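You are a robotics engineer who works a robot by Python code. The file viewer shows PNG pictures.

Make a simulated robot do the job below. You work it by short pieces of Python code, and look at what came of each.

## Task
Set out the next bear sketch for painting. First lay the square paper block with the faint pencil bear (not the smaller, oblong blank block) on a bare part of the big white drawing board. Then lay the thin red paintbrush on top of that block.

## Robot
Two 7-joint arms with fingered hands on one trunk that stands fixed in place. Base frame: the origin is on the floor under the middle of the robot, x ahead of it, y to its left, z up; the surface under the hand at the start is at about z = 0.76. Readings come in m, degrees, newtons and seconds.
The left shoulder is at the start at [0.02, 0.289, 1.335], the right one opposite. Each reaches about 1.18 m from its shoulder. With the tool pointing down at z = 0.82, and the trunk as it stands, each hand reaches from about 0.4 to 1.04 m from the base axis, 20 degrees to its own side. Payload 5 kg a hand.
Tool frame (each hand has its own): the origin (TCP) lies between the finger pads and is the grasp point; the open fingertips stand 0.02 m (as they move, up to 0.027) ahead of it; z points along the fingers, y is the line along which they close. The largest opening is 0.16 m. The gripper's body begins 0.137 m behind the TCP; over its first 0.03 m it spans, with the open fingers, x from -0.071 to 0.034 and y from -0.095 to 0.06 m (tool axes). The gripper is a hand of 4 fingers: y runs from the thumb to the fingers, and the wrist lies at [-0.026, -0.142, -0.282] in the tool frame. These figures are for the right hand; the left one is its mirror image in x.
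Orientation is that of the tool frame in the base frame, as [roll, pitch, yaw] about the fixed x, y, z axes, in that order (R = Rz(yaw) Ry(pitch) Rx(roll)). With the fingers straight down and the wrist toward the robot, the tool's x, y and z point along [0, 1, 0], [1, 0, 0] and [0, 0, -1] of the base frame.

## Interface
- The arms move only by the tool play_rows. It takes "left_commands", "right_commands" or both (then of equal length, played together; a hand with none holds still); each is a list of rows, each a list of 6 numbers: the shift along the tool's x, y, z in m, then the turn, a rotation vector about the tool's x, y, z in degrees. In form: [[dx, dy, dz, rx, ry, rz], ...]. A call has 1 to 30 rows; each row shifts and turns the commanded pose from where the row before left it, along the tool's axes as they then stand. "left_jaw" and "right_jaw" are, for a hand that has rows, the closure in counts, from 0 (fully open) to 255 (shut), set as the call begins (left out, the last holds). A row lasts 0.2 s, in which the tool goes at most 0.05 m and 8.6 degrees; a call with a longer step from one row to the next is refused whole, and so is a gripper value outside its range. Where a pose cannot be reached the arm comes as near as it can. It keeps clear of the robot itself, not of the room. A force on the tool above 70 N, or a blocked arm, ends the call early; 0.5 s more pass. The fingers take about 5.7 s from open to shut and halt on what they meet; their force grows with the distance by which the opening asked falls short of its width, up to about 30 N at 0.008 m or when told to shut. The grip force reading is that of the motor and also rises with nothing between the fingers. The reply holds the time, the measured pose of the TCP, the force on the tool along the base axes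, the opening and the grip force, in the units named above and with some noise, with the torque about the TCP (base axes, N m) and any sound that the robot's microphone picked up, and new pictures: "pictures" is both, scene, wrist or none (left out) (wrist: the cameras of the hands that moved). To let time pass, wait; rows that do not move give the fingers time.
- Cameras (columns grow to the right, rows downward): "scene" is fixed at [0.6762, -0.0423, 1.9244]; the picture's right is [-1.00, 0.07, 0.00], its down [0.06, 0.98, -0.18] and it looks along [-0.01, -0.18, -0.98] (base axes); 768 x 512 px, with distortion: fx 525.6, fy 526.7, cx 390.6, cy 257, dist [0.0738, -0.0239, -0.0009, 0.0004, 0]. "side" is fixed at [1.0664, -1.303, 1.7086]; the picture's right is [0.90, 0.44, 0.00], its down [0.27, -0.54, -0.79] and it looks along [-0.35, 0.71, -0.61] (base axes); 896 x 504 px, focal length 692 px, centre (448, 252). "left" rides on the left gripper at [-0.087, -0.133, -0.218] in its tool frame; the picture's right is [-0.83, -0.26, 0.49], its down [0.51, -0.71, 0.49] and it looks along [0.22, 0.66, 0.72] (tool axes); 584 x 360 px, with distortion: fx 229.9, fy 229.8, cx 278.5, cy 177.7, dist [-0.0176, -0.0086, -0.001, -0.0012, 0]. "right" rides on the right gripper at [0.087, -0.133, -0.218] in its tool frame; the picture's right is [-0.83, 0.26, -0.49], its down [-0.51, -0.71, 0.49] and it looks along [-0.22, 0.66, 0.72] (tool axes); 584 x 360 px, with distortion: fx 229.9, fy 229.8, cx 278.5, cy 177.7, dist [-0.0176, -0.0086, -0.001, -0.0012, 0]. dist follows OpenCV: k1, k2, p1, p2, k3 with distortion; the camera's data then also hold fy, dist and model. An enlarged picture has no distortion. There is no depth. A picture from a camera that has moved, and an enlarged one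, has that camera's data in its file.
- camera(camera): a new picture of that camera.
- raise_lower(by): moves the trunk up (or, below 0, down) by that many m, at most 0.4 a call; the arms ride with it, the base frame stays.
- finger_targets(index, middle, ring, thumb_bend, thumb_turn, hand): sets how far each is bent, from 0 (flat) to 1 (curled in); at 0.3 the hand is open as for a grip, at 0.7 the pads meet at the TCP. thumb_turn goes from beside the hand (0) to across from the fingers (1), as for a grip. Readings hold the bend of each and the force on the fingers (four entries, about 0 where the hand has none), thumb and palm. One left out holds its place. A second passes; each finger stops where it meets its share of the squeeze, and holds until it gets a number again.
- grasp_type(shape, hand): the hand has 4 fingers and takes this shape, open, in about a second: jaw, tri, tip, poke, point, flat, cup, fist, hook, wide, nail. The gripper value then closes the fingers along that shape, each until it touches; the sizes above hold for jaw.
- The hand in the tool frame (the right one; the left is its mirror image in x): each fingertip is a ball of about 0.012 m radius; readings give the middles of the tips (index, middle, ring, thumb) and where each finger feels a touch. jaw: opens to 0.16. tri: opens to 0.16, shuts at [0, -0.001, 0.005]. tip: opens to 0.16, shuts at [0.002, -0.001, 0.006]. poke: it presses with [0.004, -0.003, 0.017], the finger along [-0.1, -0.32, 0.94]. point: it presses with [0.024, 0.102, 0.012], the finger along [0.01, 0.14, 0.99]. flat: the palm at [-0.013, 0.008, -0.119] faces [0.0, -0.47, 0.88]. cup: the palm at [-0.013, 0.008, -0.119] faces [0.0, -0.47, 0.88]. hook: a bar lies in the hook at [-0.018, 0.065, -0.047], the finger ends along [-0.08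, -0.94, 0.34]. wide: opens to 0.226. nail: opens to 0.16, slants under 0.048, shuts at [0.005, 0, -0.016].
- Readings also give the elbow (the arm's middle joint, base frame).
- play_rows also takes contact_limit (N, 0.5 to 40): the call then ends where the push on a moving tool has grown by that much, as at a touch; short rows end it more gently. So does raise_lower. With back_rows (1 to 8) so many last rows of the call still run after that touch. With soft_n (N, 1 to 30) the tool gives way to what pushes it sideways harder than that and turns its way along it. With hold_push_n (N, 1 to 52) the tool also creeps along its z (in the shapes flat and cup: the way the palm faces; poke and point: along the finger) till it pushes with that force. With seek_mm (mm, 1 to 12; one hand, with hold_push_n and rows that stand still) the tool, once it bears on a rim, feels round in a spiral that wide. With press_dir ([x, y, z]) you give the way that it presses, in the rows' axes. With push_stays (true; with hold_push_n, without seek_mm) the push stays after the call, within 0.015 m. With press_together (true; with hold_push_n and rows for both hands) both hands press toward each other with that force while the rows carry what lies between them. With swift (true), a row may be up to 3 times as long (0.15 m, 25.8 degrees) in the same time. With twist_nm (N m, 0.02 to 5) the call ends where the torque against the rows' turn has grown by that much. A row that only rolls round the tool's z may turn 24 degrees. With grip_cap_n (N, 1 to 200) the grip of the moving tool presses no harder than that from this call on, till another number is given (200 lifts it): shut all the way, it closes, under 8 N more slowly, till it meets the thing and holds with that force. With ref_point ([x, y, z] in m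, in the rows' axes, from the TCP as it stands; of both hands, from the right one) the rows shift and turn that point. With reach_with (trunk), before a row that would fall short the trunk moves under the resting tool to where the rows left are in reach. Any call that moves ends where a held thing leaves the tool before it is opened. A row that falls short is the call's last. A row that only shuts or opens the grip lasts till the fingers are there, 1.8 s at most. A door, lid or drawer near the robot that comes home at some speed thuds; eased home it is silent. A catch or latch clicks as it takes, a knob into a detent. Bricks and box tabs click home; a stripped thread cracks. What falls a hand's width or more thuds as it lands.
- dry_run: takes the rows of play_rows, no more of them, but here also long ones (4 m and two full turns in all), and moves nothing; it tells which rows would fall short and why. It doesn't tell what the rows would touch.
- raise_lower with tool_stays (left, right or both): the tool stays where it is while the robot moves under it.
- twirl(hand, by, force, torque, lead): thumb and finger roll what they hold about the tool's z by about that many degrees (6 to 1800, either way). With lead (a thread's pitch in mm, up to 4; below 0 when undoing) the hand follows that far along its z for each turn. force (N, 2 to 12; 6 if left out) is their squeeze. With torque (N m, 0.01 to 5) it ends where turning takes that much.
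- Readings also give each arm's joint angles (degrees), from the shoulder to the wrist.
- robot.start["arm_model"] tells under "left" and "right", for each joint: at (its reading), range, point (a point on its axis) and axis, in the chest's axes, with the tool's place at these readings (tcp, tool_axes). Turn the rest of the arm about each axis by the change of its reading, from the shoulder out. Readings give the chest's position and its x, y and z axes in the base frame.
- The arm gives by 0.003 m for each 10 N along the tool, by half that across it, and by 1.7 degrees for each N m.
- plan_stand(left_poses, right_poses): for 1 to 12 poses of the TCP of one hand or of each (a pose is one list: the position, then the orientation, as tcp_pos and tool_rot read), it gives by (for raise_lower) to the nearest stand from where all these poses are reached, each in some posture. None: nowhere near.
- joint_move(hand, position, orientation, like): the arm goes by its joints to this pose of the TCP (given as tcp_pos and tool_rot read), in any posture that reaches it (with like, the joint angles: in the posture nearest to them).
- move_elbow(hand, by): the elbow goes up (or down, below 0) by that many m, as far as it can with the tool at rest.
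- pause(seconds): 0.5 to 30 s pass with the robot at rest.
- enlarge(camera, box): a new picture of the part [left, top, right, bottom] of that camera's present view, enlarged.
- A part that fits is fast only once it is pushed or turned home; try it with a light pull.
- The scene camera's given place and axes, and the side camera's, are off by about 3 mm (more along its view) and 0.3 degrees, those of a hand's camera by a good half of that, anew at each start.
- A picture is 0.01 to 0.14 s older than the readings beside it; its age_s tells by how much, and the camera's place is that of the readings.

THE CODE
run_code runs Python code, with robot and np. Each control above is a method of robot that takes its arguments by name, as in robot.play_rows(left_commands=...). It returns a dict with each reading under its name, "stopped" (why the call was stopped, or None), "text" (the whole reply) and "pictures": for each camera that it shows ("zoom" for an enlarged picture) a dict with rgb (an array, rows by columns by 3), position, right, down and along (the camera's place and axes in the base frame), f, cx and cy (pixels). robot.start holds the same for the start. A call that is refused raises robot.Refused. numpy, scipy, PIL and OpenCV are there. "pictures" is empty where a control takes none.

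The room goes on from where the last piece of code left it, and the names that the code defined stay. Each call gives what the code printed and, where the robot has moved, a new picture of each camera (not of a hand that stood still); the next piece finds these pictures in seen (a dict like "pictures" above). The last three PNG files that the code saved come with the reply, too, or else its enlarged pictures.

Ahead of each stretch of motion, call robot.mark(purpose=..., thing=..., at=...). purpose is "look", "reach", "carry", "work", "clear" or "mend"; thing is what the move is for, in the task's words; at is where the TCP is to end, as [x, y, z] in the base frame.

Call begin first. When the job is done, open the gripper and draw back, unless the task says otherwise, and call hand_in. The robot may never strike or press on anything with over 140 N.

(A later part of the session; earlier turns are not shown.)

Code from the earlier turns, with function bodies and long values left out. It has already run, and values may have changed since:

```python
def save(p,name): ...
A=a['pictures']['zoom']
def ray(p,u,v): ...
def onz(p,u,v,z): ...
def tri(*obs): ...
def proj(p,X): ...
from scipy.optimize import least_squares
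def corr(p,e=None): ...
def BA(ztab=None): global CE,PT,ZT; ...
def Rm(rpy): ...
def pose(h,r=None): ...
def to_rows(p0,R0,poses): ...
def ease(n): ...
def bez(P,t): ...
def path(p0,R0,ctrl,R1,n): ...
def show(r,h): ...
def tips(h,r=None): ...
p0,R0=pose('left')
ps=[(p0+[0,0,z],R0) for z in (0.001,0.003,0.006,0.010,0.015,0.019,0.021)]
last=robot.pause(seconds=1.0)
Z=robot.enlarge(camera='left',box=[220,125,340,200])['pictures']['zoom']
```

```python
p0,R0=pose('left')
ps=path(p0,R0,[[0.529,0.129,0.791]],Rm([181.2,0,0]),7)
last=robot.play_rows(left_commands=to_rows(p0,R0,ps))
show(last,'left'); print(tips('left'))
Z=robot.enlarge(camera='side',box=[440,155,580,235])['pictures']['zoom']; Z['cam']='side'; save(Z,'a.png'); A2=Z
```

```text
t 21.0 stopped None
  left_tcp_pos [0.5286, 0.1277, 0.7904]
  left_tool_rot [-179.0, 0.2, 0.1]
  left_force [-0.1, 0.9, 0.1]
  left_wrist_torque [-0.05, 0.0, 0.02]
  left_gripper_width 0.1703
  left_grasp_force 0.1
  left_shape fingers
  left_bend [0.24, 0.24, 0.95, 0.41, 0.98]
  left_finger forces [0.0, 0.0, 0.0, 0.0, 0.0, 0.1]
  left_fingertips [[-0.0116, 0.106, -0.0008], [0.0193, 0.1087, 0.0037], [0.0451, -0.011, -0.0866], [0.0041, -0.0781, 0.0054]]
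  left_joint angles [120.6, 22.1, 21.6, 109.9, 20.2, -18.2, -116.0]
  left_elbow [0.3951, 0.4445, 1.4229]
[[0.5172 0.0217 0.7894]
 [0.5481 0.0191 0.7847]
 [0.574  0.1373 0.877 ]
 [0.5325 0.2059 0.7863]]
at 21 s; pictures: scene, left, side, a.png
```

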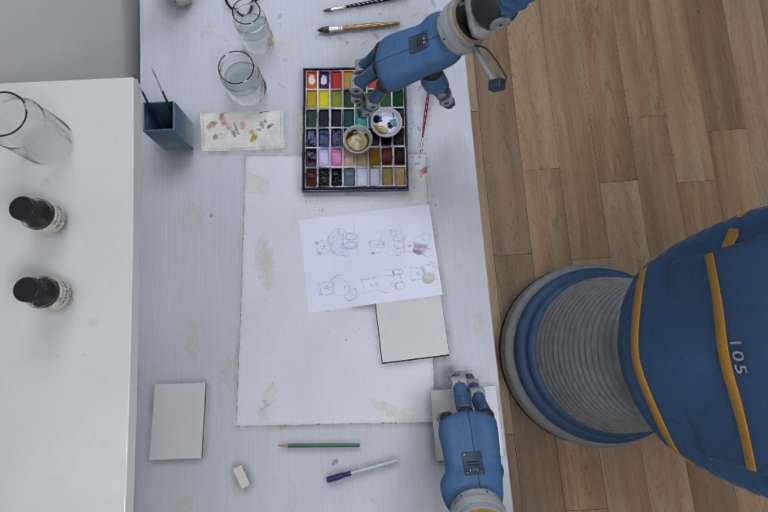

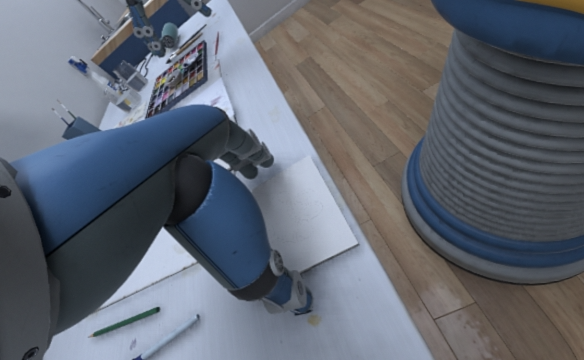

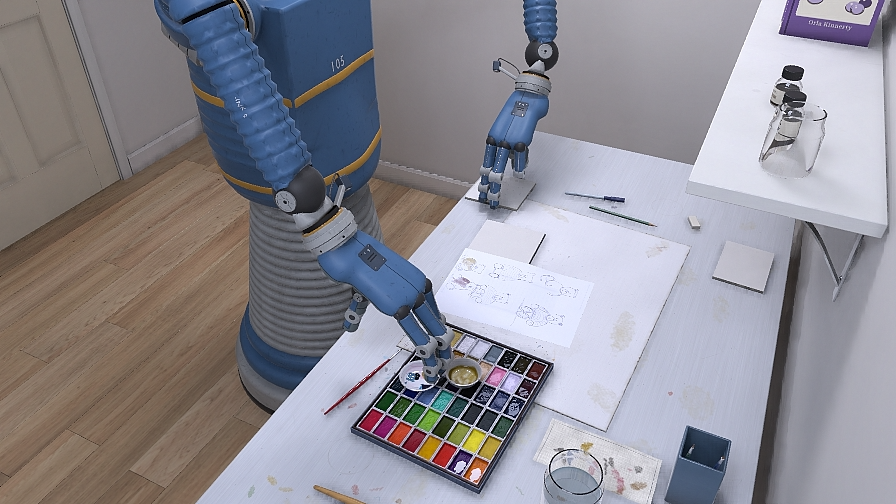

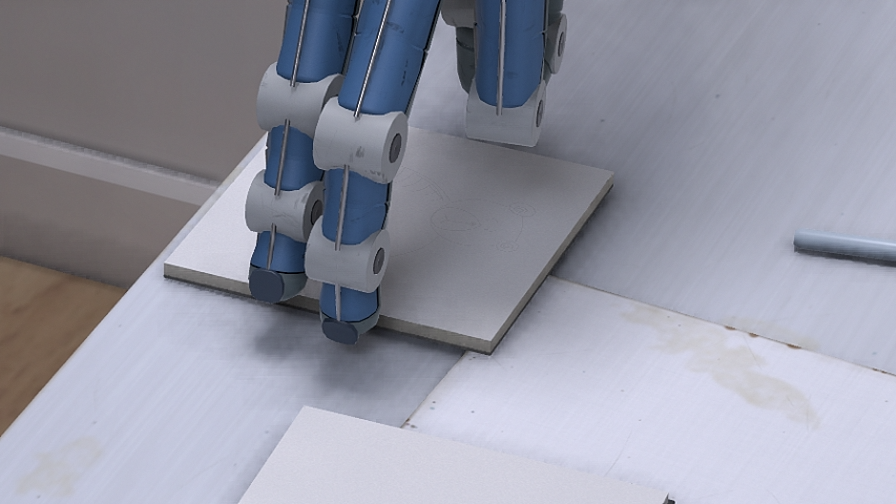

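```python
T=np.array([[-0.0116,0.105,-0.0004],[0.0193,0.1065,0.0042],[0.003,-0.060,0.006]])
hh=np.array([0.012,0.0127,0.0132])
def f(x):
    W=Rm([x[0],x[1],1.5]).apply(T); return (W[:,2]+x[2]-hh)*1000
s=least_squares(f,[181,-9,0.015]); print(s.x)
RG=Rm([s.x[0],s.x[1],1.5]); W=RG.apply(T)
PG=np.array([0.531-(W[0,0]+W[1,0]+2*W[2,0])/4, 0.0265-W[0,1], 0.7592+s.x[2]])
print(PG,PG+W)
p0,R0=pose('left')
ps=path(p0,R0,[PG+[0,0,0.006]],RG,6)+[(PG+[0,0,dz],RG) for dz in (0.004,0.0025,0.0015,0.0005,-0.0005,-0.0015,-0.0025,-0.0035)]
last=robot.play_rows(left_commands=to_rows(p0,R0,ps),contact_limit=4)
show(last,'left'); print(tips('left'))
Z=robot.enlarge(camera='side',box=[440,155,580,235])['pictures']['zoom']; Z['cam']='side'; save(Z,'a.png')
Z=robot.enlarge(camera='left',box=[220,125,340,200])['pictures']['zoom']; Z['cam']='left'; save(Z,'b.png')
```

```text
[181.766   -9.8308   0.0168]
[0.5262 0.1317 0.776 ] [[0.518  0.0265 0.7712]
 [0.5493 0.026  0.7719]
 [0.5283 0.1919 0.7724]]
t 24.1 stopped stopped in row 13 (left hand): the force on the tool changed by as much as was asked; the commanded pose now lies on the row's line, as far along as the tool got
  left_tcp_pos [0.5269, 0.1321, 0.7776]
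  left_tool_rot [-178.5, -10.1, 1.4]
  left_force [0.5, 0.0, 1.0]
  left_wrist_torque [-0.15, -0.02, 0.05]
  left_gripper_width 0.1702
  left_grasp_force 0.4
  left_shape fingers
  left_bend [0.24, 0.24, 0.95, 0.41, 0.98]
  left_finger forces [0.1, 1.0, 0.0, 0.0, 0.0, 0.0]
  left_fingertips [[-0.0116, 0.106, -0.0008], [0.0187, 0.1089, 0.0031], [0.0451, -0.011, -0.0866], [0.0032, -0.0783, 0.0048]]
  left_touch [None, [0.0115, 0.1163, 0.0163], None, None]
  left_joint angles [118.3, 29.3, 26.0, 118.1, 16.2, -1.3, -121.7]
  left_elbow [0.3855, 0.4967, 1.3983]
[[0.5184 0.0259 0.7736]
 [0.549  0.0238 0.775 ]
 [0.5558 0.1415 0.871 ]
 [0.5286 0.2106 0.7755]]
at 24 s; pictures: scene, left, side, a.png, b.png
```

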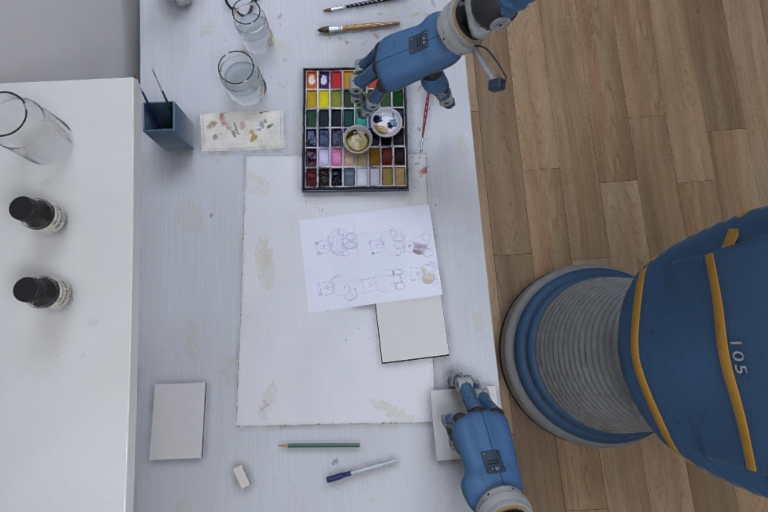

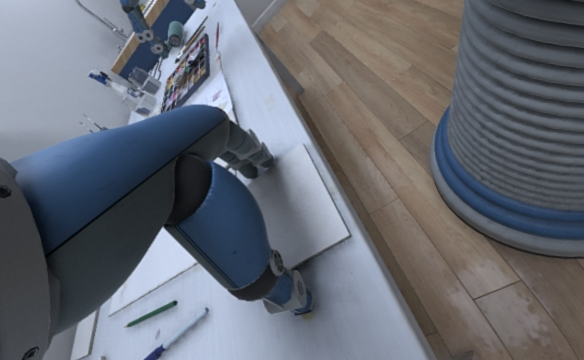

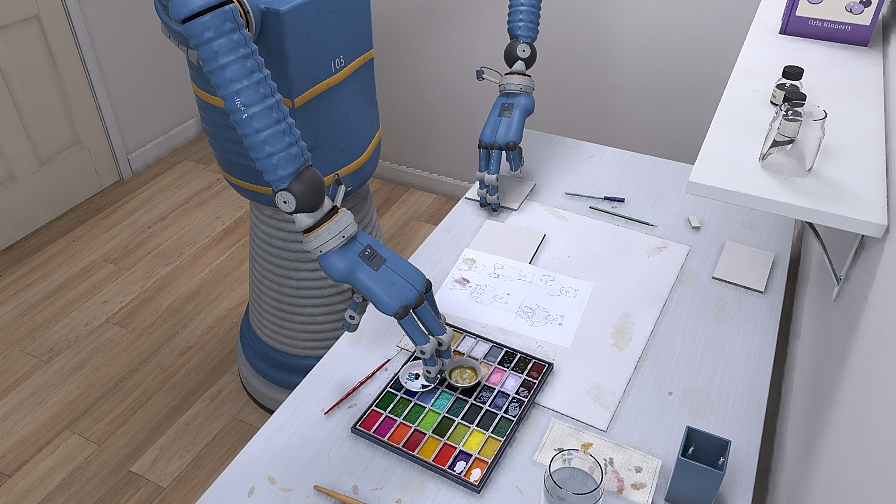

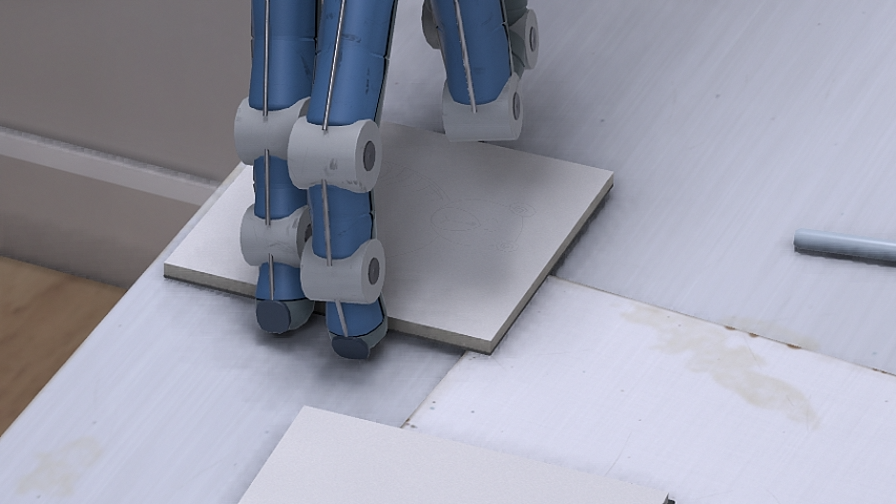

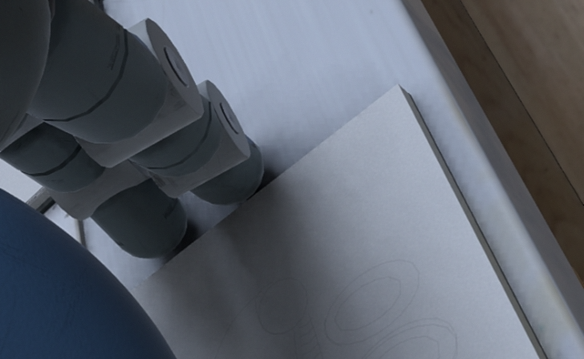

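```python
last=robot.play_rows(left_commands=[[0,0,0,0,0.5,0]]*2+[[0]*6]*3,hold_push_n=7,ref_point=[0.0115,0.1163,0.0163])
show(last,'left'); print(tips('left'))
```

```text
t 25.4 stopped None
  left_tcp_pos [0.5284, 0.1316, 0.7753]
  left_tool_rot [-178.7, -11.2, 1.2]
  left_force [-0.8, 2.2, 6.0]
  left_mean force [-0.17, 0.81, 4.45]
  left_wrist_torque [-0.61, -0.09, -0.04]
  left_gripper_width 0.17
  left_grasp_force 2.8
  left_shape fingers
  left_bend [0.24, 0.24, 0.95, 0.41, 0.98]
  left_finger forces [0.0, 5.8, 0.0, 0.0, 0.2, 0.0]
  left_fingertips [[-0.0116, 0.106, -0.0008], [0.0187, 0.1089, 0.0031], [0.0451, -0.011, -0.0866], [0.0035, -0.0776, 0.005]]
  left_touch [None, [0.012, 0.1163, 0.0164], None, None]
  left_joint angles [117.7, 30.4, 26.8, 118.8, 15.4, 0.3, -122.4]
  left_elbow [0.3831, 0.5017, 1.3904]
[[0.5196 0.0254 0.7715]
 [0.5501 0.0232 0.7735]
 [0.5556 0.1412 0.8692]
 [0.5308 0.2094 0.7728]]
at 25 s; pictures: scene, side
```

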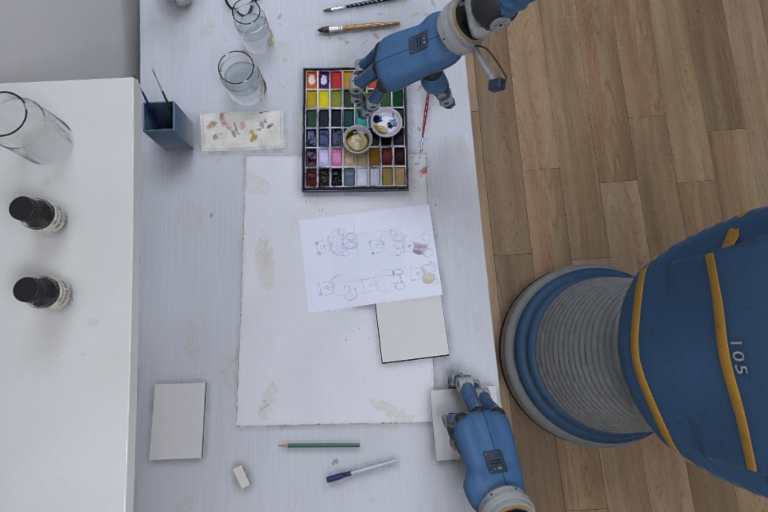

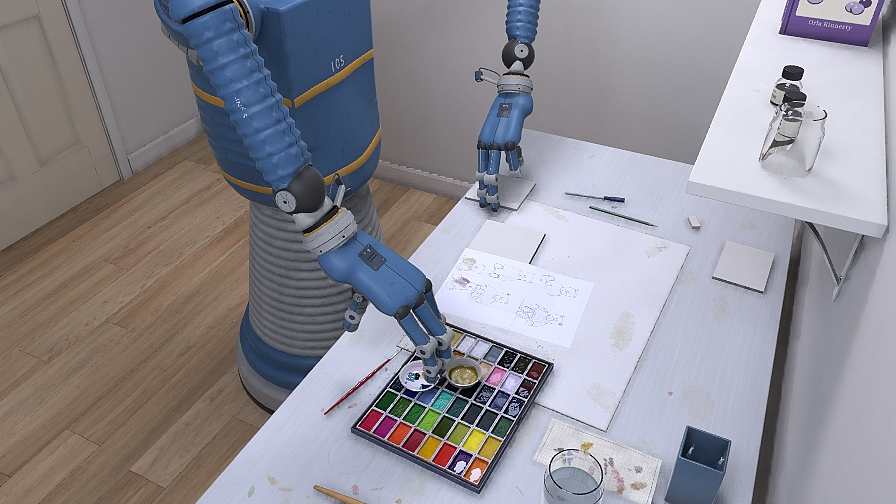

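```python
last=robot.finger_targets(index=0.262,middle=0.272,thumb_bend=0.55,hand='left')
show(last,'left'); print(tips('left'))
last=robot.pause(seconds=1.0)
show(last,'left'); print(tips('left'))
Z=robot.enlarge(camera='side',box=[440,155,580,235])['pictures']['zoom']; Z['cam']='side'; save(Z,'a.png')
Z=robot.enlarge(camera='left',box=[220,225,380,330])['pictures']['zoom']; Z['cam']='left'; save(Z,'b.png')
```

```text
t 26.3 stopped None
  left_tcp_pos [0.5277, 0.1316, 0.7775]
  left_tool_rot [-178.4, -11.3, 1.0]
  left_force [0.0, -0.7, 10.4]
  left_mean force [-0.59, 0.18, 8.9]
  left_wrist_torque [-0.19, -0.05, -0.07]
  left_gripper_width 0.1573
  left_grasp_force 4.9
  left_shape fingers
  left_bend [0.25, 0.26, 0.95, 0.46, 0.99]
  left_finger forces [1.5, 4.1, 0.1, 0.0, 5.0, 0.1]
  left_fingertips [[-0.0114, 0.1032, 0.0007], [0.0198, 0.1043, 0.0034], [0.0451, -0.011, -0.0866], [0.0029, -0.0686, 0.0057]]
  left_touch [[-0.0136, 0.0975, 0.007], [0.0133, 0.1098, 0.0167], None, [-0.0016, -0.0786, 0.0185]]
  left_joint angles [118.1, 29.7, 26.5, 118.8, 15.6, 0.2, -122.1]
  left_elbow [0.3849, 0.4956, 1.3939]
[[0.519  0.0283 0.7718]
 [0.5502 0.0278 0.7752]
 [0.5547 0.1407 0.8715]
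 [0.5301 0.2004 0.7744]]
t 27.3 stopped None
  left_tcp_pos [0.5277, 0.1317, 0.7776]
  left_tool_rot [-178.2, -11.1, 1.0]
  left_force [-0.5, -1.7, 11.0]
  left_mean force [-0.28, -1.34, 10.31]
  left_wrist_torque [-0.17, -0.08, -0.09]
  left_gripper_width 0.1575
  left_grasp_force 5.0
  left_shape fingers
  left_bend [0.25, 0.26, 0.95, 0.46, 0.99]
  left_finger forces [1.5, 4.0, 0.0, 0.0, 5.1, 0.0]
  left_fingertips [[-0.0114, 0.1032, 0.0007], [0.0198, 0.1043, 0.0034], [0.0451, -0.011, -0.0866], [0.0038, -0.0676, 0.0059]]
  left_touch [[-0.0127, 0.0968, 0.0065], [0.0132, 0.1104, 0.0175], None, [-0.0018, -0.0795, 0.0201]]
  left_joint angles [118.1, 29.6, 26.5, 118.8, 15.6, 0.2, -122.1]
  left_elbow [0.3849, 0.4956, 1.3939]
[[0.5191 0.0284 0.7715]
 [0.5502 0.0279 0.7749]
 [0.5551 0.1405 0.8716]
 [0.531  0.1995 0.7746]]
at 27 s; pictures: scene, left, side, a.png, b.png
```

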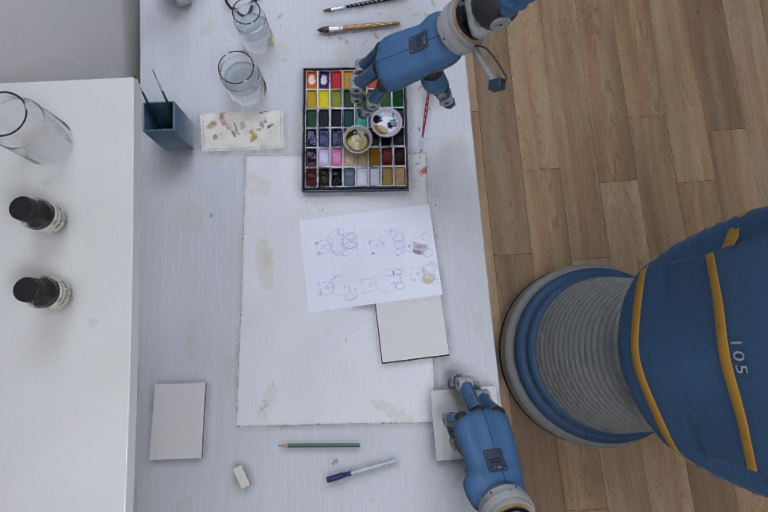

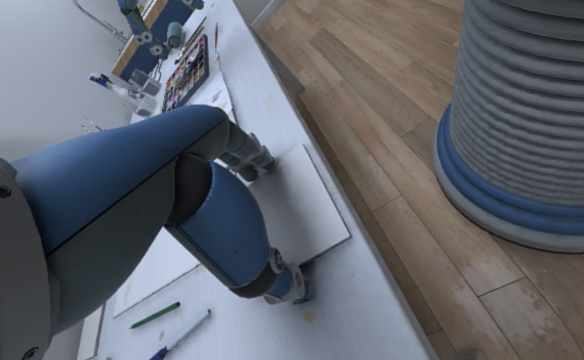

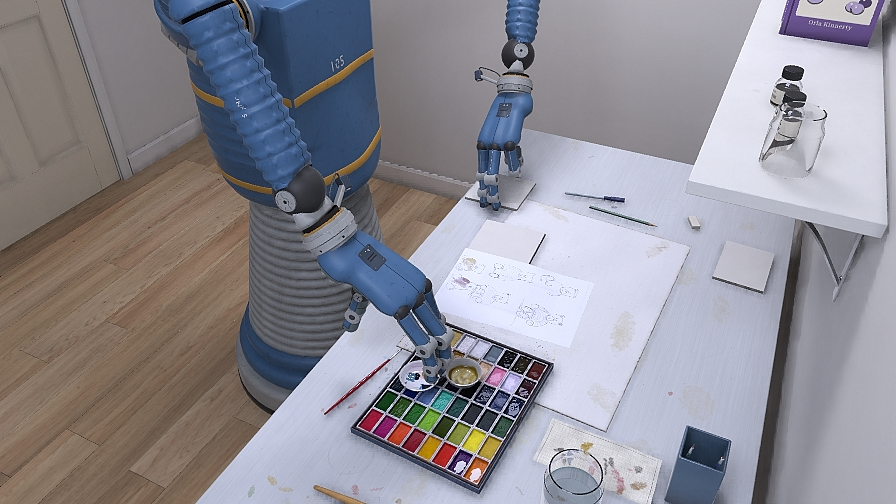

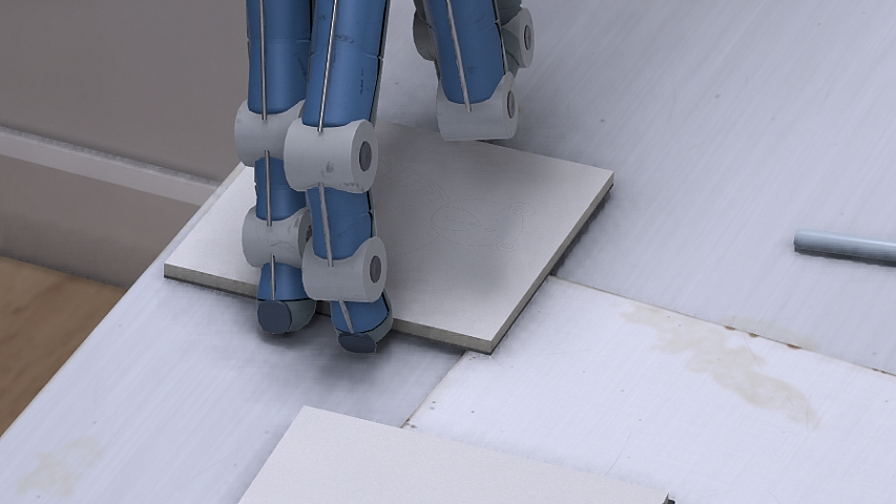

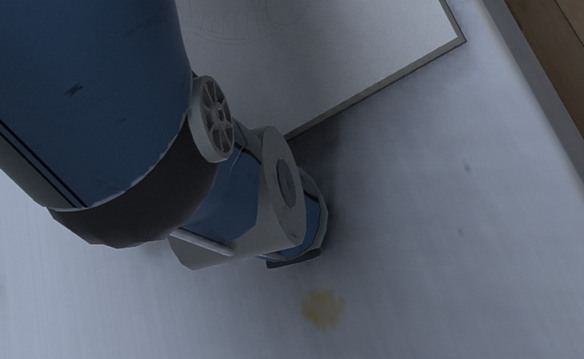

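```python
T=np.array([[-0.011,0.085,0.0053],[0.019,0.0865,0.0072],[0.002,-0.0785,0.0052]])
RG=Rm([180.35,-11,4.5]); W=RG.apply(T)
mid=(W[0]+W[2])/2
PG=np.array([0.5305,0.1097,0.7594+0.0126])-mid
print(PG,PG+W)
robot.mark(purpose='mend',thing='square paper block with the faint pencil bear',at=[float(v) for v in PG])
last=robot.finger_targets(thumb_bend=0.35,hand='left')
print(last['left_bend'],last['left_fingertips'],last['left_finger forces'])
p0,R0=pose('left')
ps=path(p0,R0,[p0+[0,0,0.008],PG+[0,0,0.007]],RG,6)
last=robot.play_rows(left_commands=to_rows(p0,R0,ps),grip_cap_n=20)
print(last['left_tcp_pos'],tips('left'))
last=robot.finger_targets(index=0.315,middle=0.315,hand='left')
show(last,'left'); print(tips('left'))
Z=robot.enlarge(camera='side',box=[440,155,580,235])['pictures']['zoom']; Z['cam']='side'; save(Z,'a.png')
```

```text
[0.5336 0.1132 0.778 ] [[0.5307 0.0277 0.7702]
 [0.5605 0.0286 0.7741]
 [0.5303 0.1917 0.7738]]
[0.26, 0.26, 0.95, 0.33, 0.97] [[-0.0118, 0.1002, 0.0018], [0.0206, 0.1051, 0.0041], [0.0451, -0.011, -0.0866], [0.0072, -0.0901, 0.0025]] [4.0, 2.1, 0.0, 0.0, 0.0, 0.1]
[0.5335, 0.117, 0.7814] [[0.5283 0.0193 0.7741]
 [0.562  0.0146 0.779 ]
 [0.5605 0.1278 0.8753]
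 [0.5303 0.2011 0.7801]]
t 32.2 stopped None
  left_tcp_pos [0.5325, 0.1166, 0.7828]
  left_tool_rot [-178.9, -10.8, 4.2]
  left_force [-0.3, -0.3, 1.9]
  left_mean force [0.02, -0.22, 0.65]
  left_wrist_torque [-0.15, 0.05, -0.06]
  left_gripper_width 0.1529
  left_grasp_force 1.3
  left_shape fingers
  left_bend [0.34, 0.31, 0.95, 0.36, 0.98]
  left_finger forces [1.7, 0.1, 0.0, 0.0, 0.1, 0.0]
  left_fingertips [[-0.0099, 0.083, 0.0072], [0.0197, 0.0896, 0.0063], [0.0451, -0.011, -0.0866], [0.0024, -0.084, 0.0038]]
  left_touch [[-0.0172, 0.0914, 0.018], None, None, None]
  left_joint angles [117.8, 28.9, 28.1, 119.0, 17.0, 2.6, -119.6]
  left_elbow [0.3856, 0.489, 1.3932]
[[0.5305 0.0334 0.7723]
 [0.5598 0.0289 0.7786]
 [0.5598 0.128  0.8765]
 [0.5291 0.2006 0.7811]]
at 32 s; pictures: scene, left, side, a.png
```

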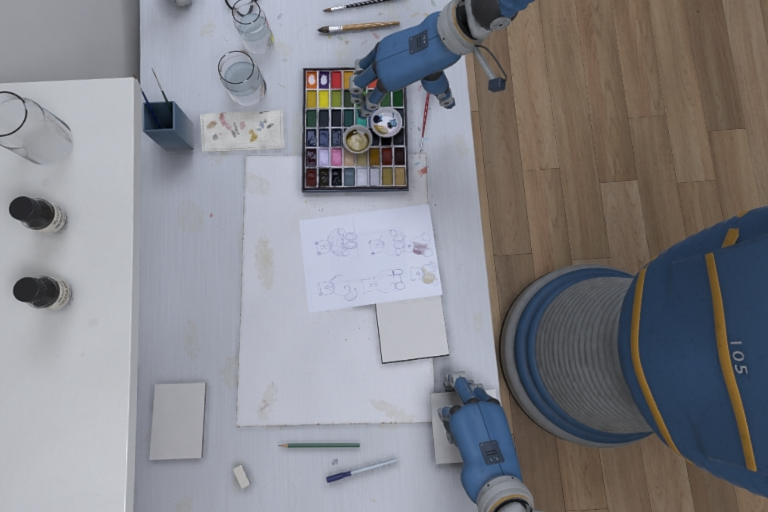

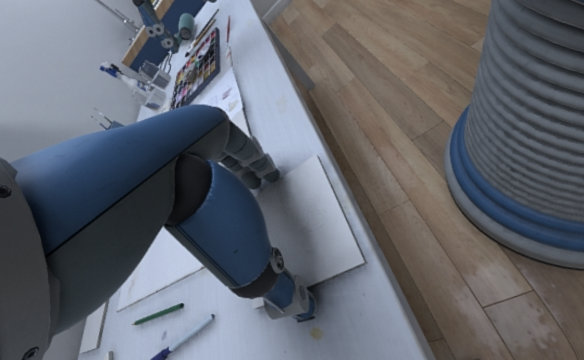

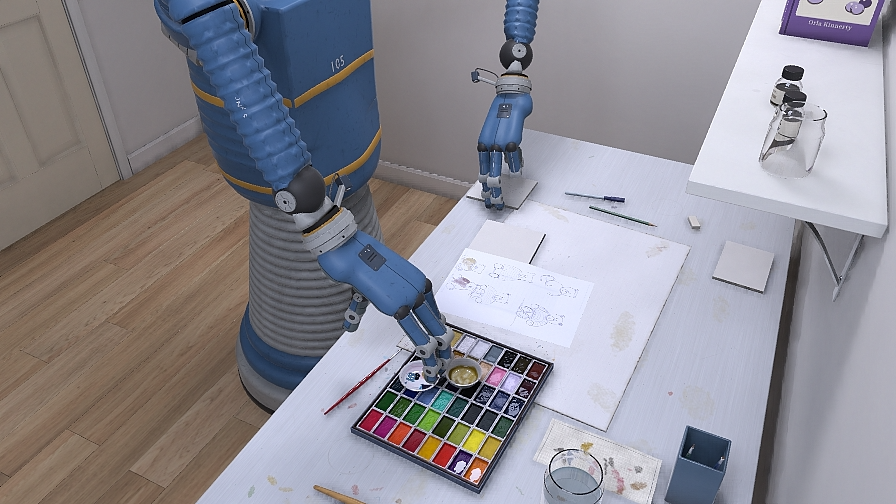

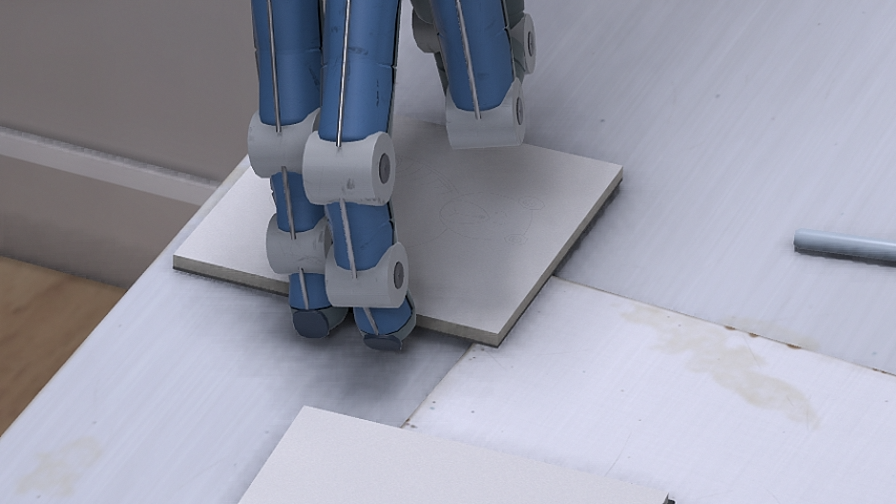

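```python
Q=np.array([onz(corr(A),*uv,z) for uv,z in [((623,166),0.7687),((499,333),0.7690),((174,254),0.7656)]]);print(Q,(Q[0]+Q[2])/2)
T=np.array(last['left_fingertips'])[[0,1,3]]; T[2]=[0.0024,-0.081,0.0045]
hh=np.array([0.7714,0.7755,0.7725])
s=least_squares(lambda x:(Rm([x[0],x[1],4.0]).apply(T)[:,2]+x[2]-hh)*1000,[179,-7,0.778]); print(s.x)
RG=Rm([s.x[0],s.x[1],4.0]); W=RG.apply(T)
it=tips('left')[0]
PG=np.array([it[0],it[1],0.7714])-W[0]; print(PG,PG+W)
p0,R0=pose('left')
ps=path(p0,R0,[PG],RG,5)
last=robot.play_rows(left_commands=to_rows(p0,R0,ps)+[[0]*6]*2)
show(last,'left'); print(tips('left'))
```

```text
[[0.6003 0.1857 0.7687]
 [0.6002 0.0464 0.769 ]
 [0.4603 0.0471 0.7656]] [0.5303 0.1164 0.7671]
[178.9922  -5.9914   0.7781]
[0.5339 0.1169 0.7781] [[0.5305 0.0334 0.7714]
 [0.5602 0.0289 0.7755]
 [0.5313 0.1979 0.7725]]
t 34.3 stopped None
  left_tcp_pos [0.5351, 0.1155, 0.7775]
  left_tool_rot [179.6, -6.3, 4.0]
  left_force [0.4, -0.3, 2.9]
  left_mean force [0.11, 0.18, 3.82]
  left_wrist_torque [0.11, -0.02, -0.06]
  left_gripper_width 0.159
  left_grasp_force 1.5
  left_shape fingers
  left_bend [0.32, 0.31, 0.95, 0.35, 0.98]
  left_finger forces [0.2, 1.0, 0.1, 0.0, 1.9, 0.0]
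  left_fingertips [[-0.01, 0.0878, 0.0059], [0.0197, 0.0896, 0.0063], [0.0451, -0.011, -0.0866], [-0.0013, -0.0857, 0.005]]
  left_touch [[-0.0113, 0.0876, 0.0181], [0.0115, 0.0937, 0.0204], None, [-0.0047, -0.0907, 0.0171]]
  left_joint angles [117.1, 28.2, 27.1, 114.9, 17.8, -5.1, -118.1]
  left_elbow [0.394, 0.4837, 1.3902]
[[0.5319 0.0272 0.7711]
 [0.5615 0.0275 0.774 ]
 [0.5695 0.1295 0.8684]
 [0.5284 0.2009 0.7718]]
at 34 s; pictures: scene, left, side
```

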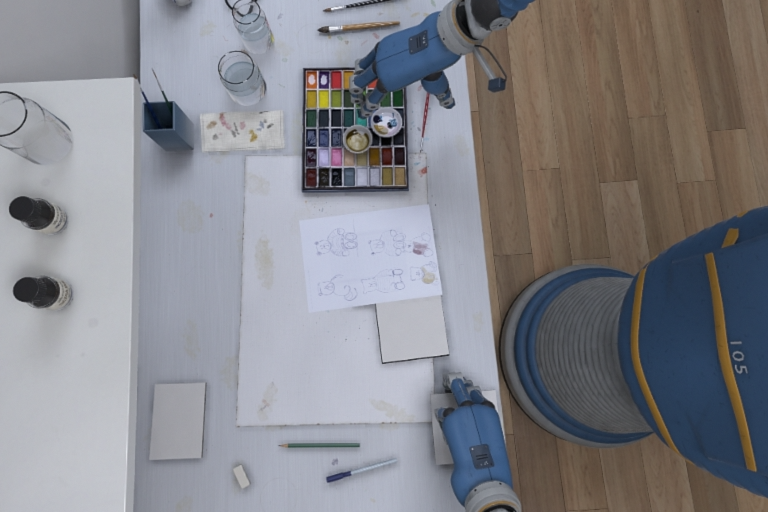

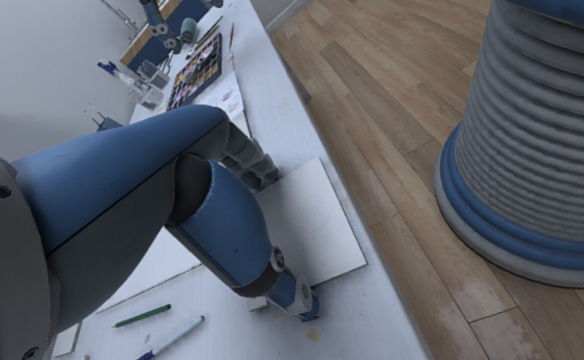

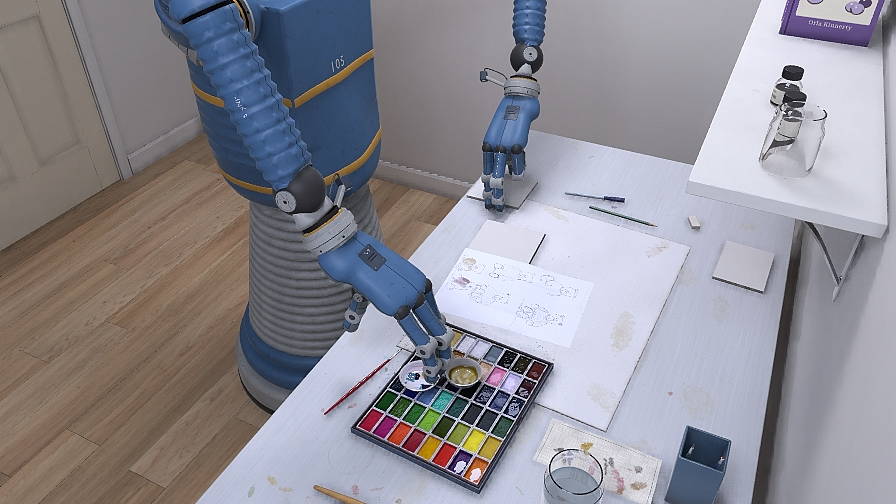

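```python
last=robot.finger_targets(index=0.35,middle=0.327,thumb_bend=0.42,hand='left')
print(last['left_bend'],last['left_finger forces']); print(tips('left'))
last=robot.pause(seconds=0.7)
show(last,'left'); print(tips('left'))
Z=robot.enlarge(camera='side',box=[440,155,580,235])['pictures']['zoom']; Z['cam']='side'; save(Z,'a.png')
```

```text
[0.29, 0.32, 0.95, 0.42, 0.97] [0.0, 1.1, 0.0, 0.0, 4.1, 0.0]
[[0.5288 0.021  0.7749]
 [0.56   0.0294 0.7755]
 [0.5677 0.1311 0.8692]
 [0.5257 0.1971 0.7733]]
t 36.5 stopped None
  left_tcp_pos [0.5332, 0.1171, 0.7785]
  left_tool_rot [179.6, -6.3, 4.2]
  left_force [-0.3, 0.9, 5.2]
  left_mean force [-0.18, 1.19, 5.08]
  left_wrist_torque [0.38, 0.04, -0.01]
  left_gripper_width 0.1482
  left_grasp_force 3.3
  left_shape fingers
  left_bend [0.35, 0.31, 0.95, 0.39, 0.98]
  left_finger forces [1.4, 0.0, 0.0, 0.1, 4.7, 0.0]
  left_fingertips [[-0.0116, 0.0822, 0.0065], [0.0198, 0.0907, 0.0064], [0.0451, -0.011, -0.0866], [-0.0014, -0.0796, 0.0036]]
  left_touch [[-0.0153, 0.0853, 0.014], None, None, [-0.0078, -0.0898, 0.0168]]
  left_joint angles [117.4, 27.9, 26.8, 115.0, 17.9, -5.0, -117.9]
  left_elbow [0.3913, 0.4862, 1.3923]
[[0.5284 0.0343 0.7713]
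 [0.5601 0.0281 0.7749]
 [0.5676 0.1313 0.8694]
 [0.5264 0.1964 0.7742]]
at 36 s; pictures: scene, left, side, a.png
```

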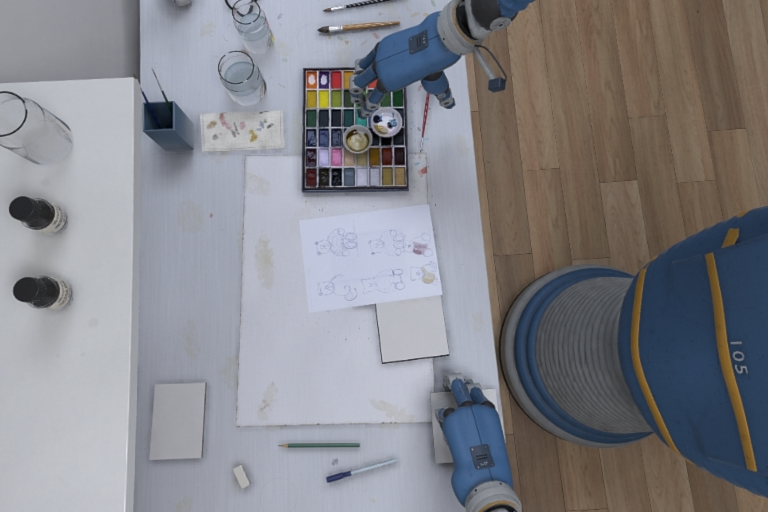

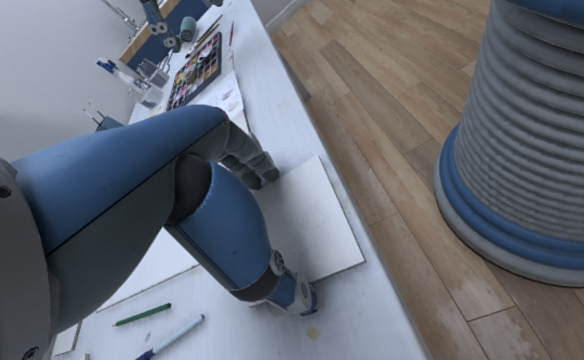

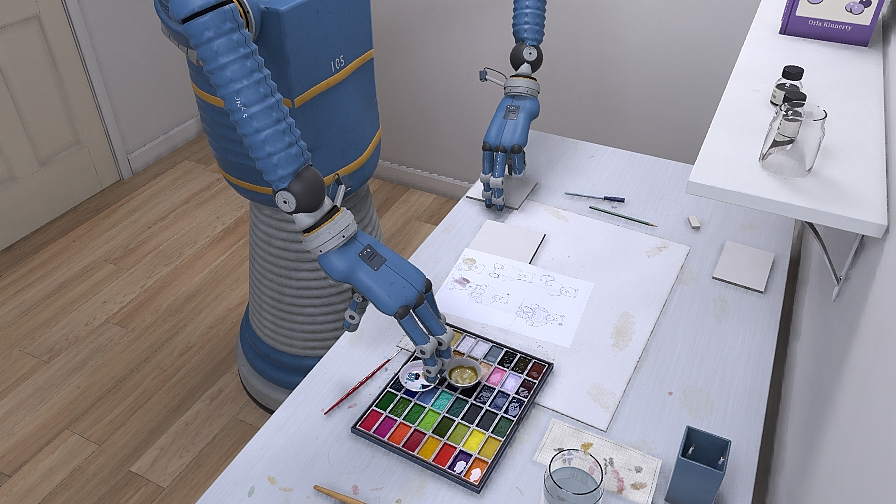

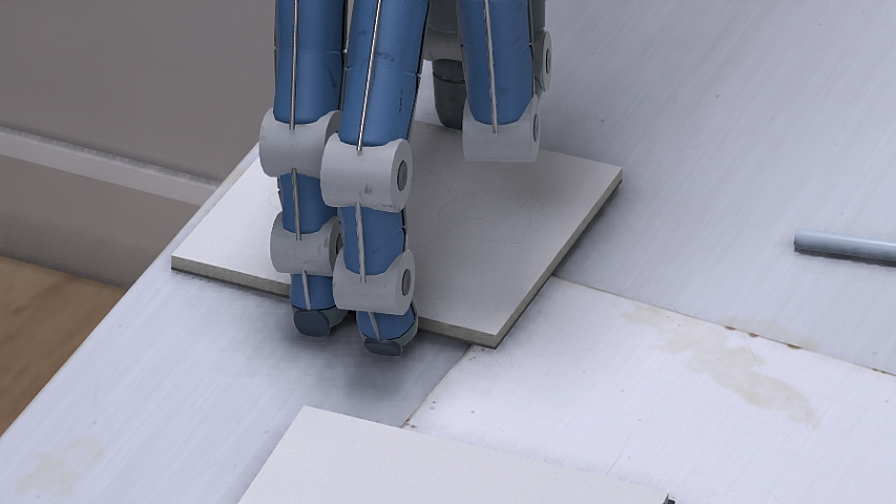

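```python
last=robot.finger_targets(index=0.42,hand='left')
print(last['left_bend'],last['left_finger forces']); print(tips('left'))
last=robot.pause(seconds=1.0)
show(last,'left'); print(tips('left'))
Z=robot.enlarge(camera='side',box=[440,155,580,235])['pictures']['zoom']; Z['cam']='side'; save(Z,'a.png')
```

```text
[0.36, 0.32, 0.95, 0.38, 0.98] [3.9, 0.0, 0.0, 0.1, 5.7, 0.1]
[[0.5293 0.0352 0.7722]
 [0.5598 0.0295 0.7766]
 [0.5682 0.1311 0.8704]
 [0.5281 0.1976 0.775 ]]
t 39.0 stopped None
  left_tcp_pos [0.5336, 0.1166, 0.7797]
  left_tool_rot [179.3, -6.2, 4.0]
  left_force [0.1, 0.1, 6.8]
  left_mean force [-0.01, -0.75, 6.04]
  left_wrist_torque [0.18, 0.02, -0.02]
  left_gripper_width 0.1459
  left_grasp_force 4.6
  left_shape fingers
  left_bend [0.36, 0.32, 0.95, 0.38, 0.98]
  left_finger forces [3.9, 0.0, 0.0, 0.0, 5.1, 0.0]
  left_fingertips [[-0.0107, 0.0809, 0.0071], [0.0196, 0.0888, 0.0061], [0.0451, -0.011, -0.0866], [-0.0003, -0.0811, 0.0037]]
  left_touch [[-0.0131, 0.0783, 0.0139], None, None, [-0.0062, -0.0843, 0.0145]]
  left_joint angles [117.2, 28.3, 27.1, 114.9, 17.8, -5.2, -118.1]
  left_elbow [0.3922, 0.489, 1.392]
[[0.5293 0.0351 0.7725]
 [0.5598 0.0293 0.7768]
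 [0.5682 0.1311 0.8705]
 [0.5282 0.1975 0.775 ]]
at 39 s; pictures: scene, side, a.png
```

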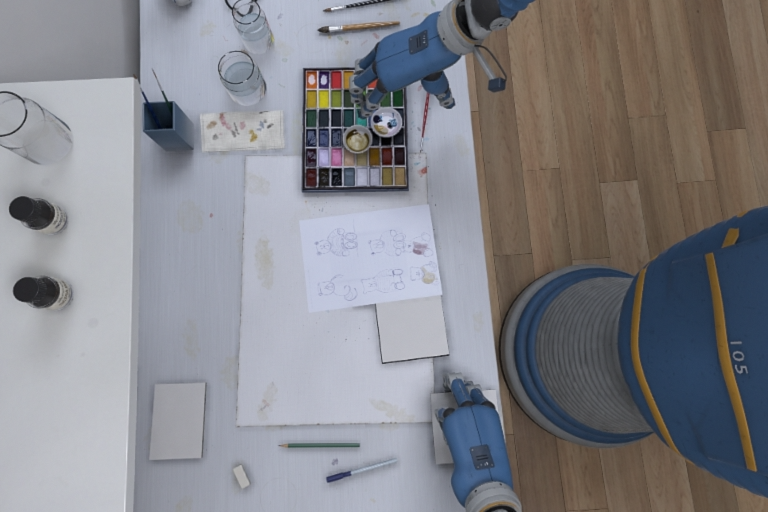

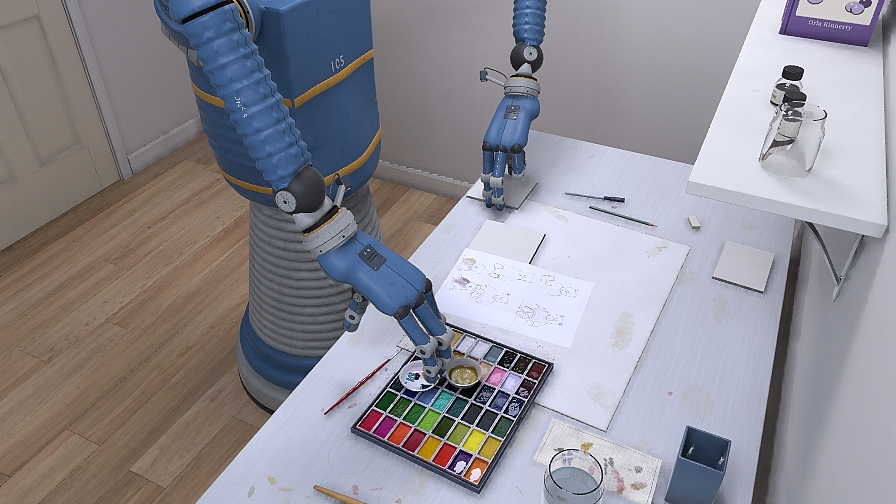

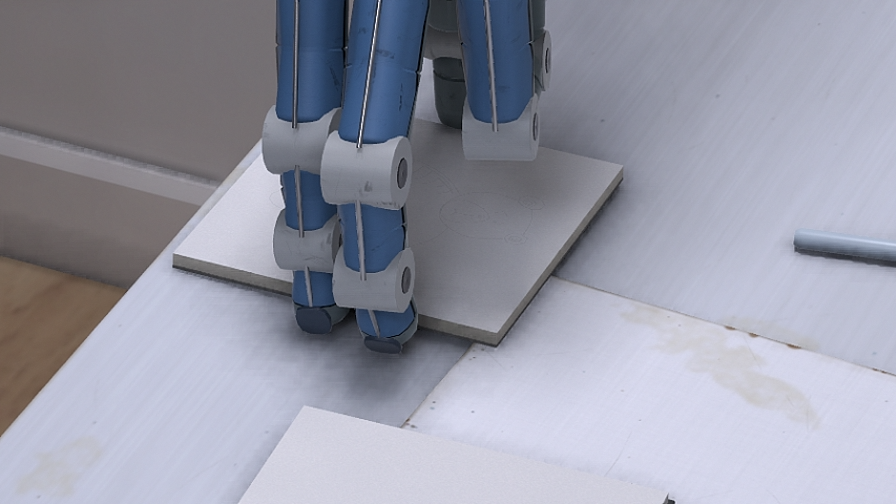

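```python
robot.mark(purpose='carry',thing='square paper block with the faint pencil bear',at=[0.808,-0.022,0.781])
p0,R0=pose('left'); RG=R0; PG=p0
ps=[(p0+[0,0,z],R0) for z in (0.0005,0.001,0.0014,0.0018,0.0022,0.0026,0.003,0.0036,0.0045,0.006,0.008,0.010,0.012,0.013)]
last=robot.play_rows(left_commands=to_rows(p0,R0,ps)+[[0]*6]*2)
show(last,'left'); print(tips('left'))
Z=robot.enlarge(camera='side',box=[440,155,580,235])['pictures']['zoom']; save(Z,'a.png')
Z=robot.enlarge(camera='left',box=[200,140,420,345])['pictures']['zoom']; save(Z,'b.png')
```

```text
t 42.8 stopped None
  left_tcp_pos [0.5347, 0.1146, 0.7882]
  left_tool_rot [178.9, -6.3, 4.3]
  left_force [-0.1, -0.2, 0.8]
  left_mean force [-0.24, 0.12, 0.24]
  left_wrist_torque [-0.04, 0.0, -0.03]
  left_gripper_width 0.1233
  left_grasp_force 0.2
  left_shape fingers
  left_bend [0.42, 0.32, 0.95, 0.43, 0.97]
  left_finger forces [0.4, 0.0, 0.0, 0.0, 0.0, 0.0]
  left_fingertips [[-0.0104, 0.0651, 0.0089], [0.0196, 0.0888, 0.0061], [0.0451, -0.011, -0.0866], [-0.0046, -0.0732, 0.0038]]
  left_touch [[-0.0115, 0.065, 0.0208], None, None, None]
  left_joint angles [118.5, 28.5, 26.9, 115.4, 17.8, -5.7, -117.5]
  left_elbow [0.3878, 0.4873, 1.3986]
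[[0.5301 0.0488 0.7795]
 [0.5613 0.0274 0.786 ]
 [0.569  0.1299 0.879 ]
 [0.5252 0.1872 0.7825]]
at 43 s; pictures: scene, left, side, a.png, b.png
```

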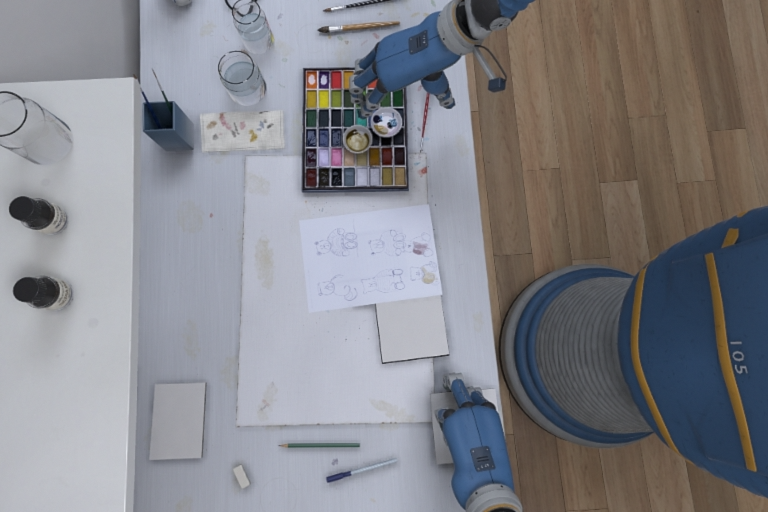

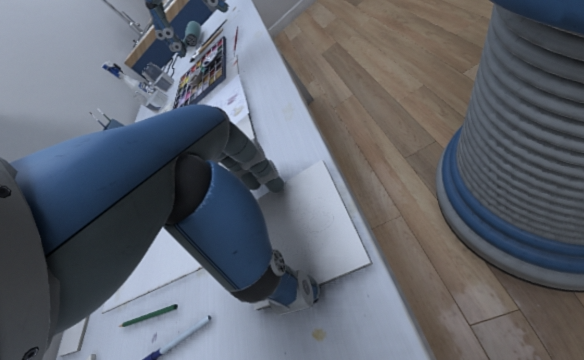

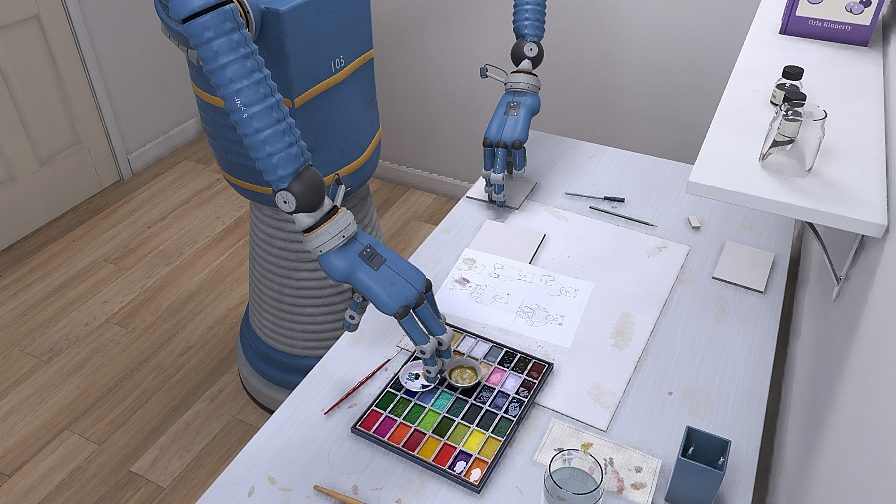

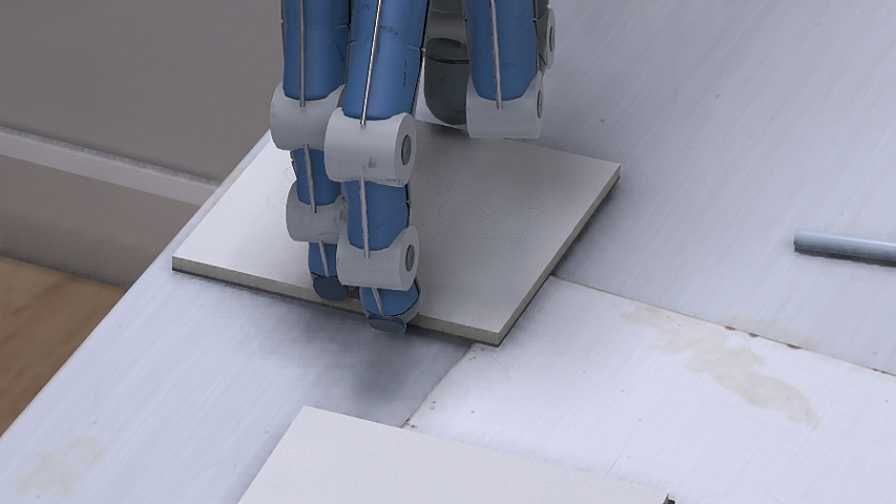

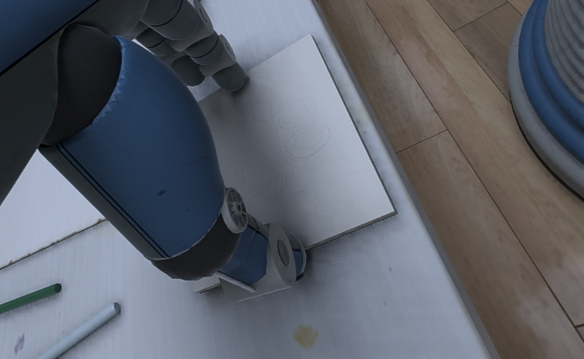

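```python
M=robot.enlarge(camera='scene',box=[270,340,480,490])['pictures']['zoom']; M['cam']='scene'; save(M,'a.png')
N=robot.enlarge(camera='side',box=[510,175,670,265])['pictures']['zoom']; N['cam']='side'; save(N,'b.png')
Q=np.array([onz(corr(A),*uv,z) for uv,z in [((620,165),0.7687),((499,333),0.7690),((173,256),0.7656)]]);print(Q,(Q[0]+Q[2])/2)
```

```text
[[0.5989 0.1859 0.7687]
 [0.6002 0.0464 0.769 ]
 [0.4605 0.0456 0.7656]] [0.5297 0.1157 0.7671]
at 43 s; pictures: a.png, b.png
```

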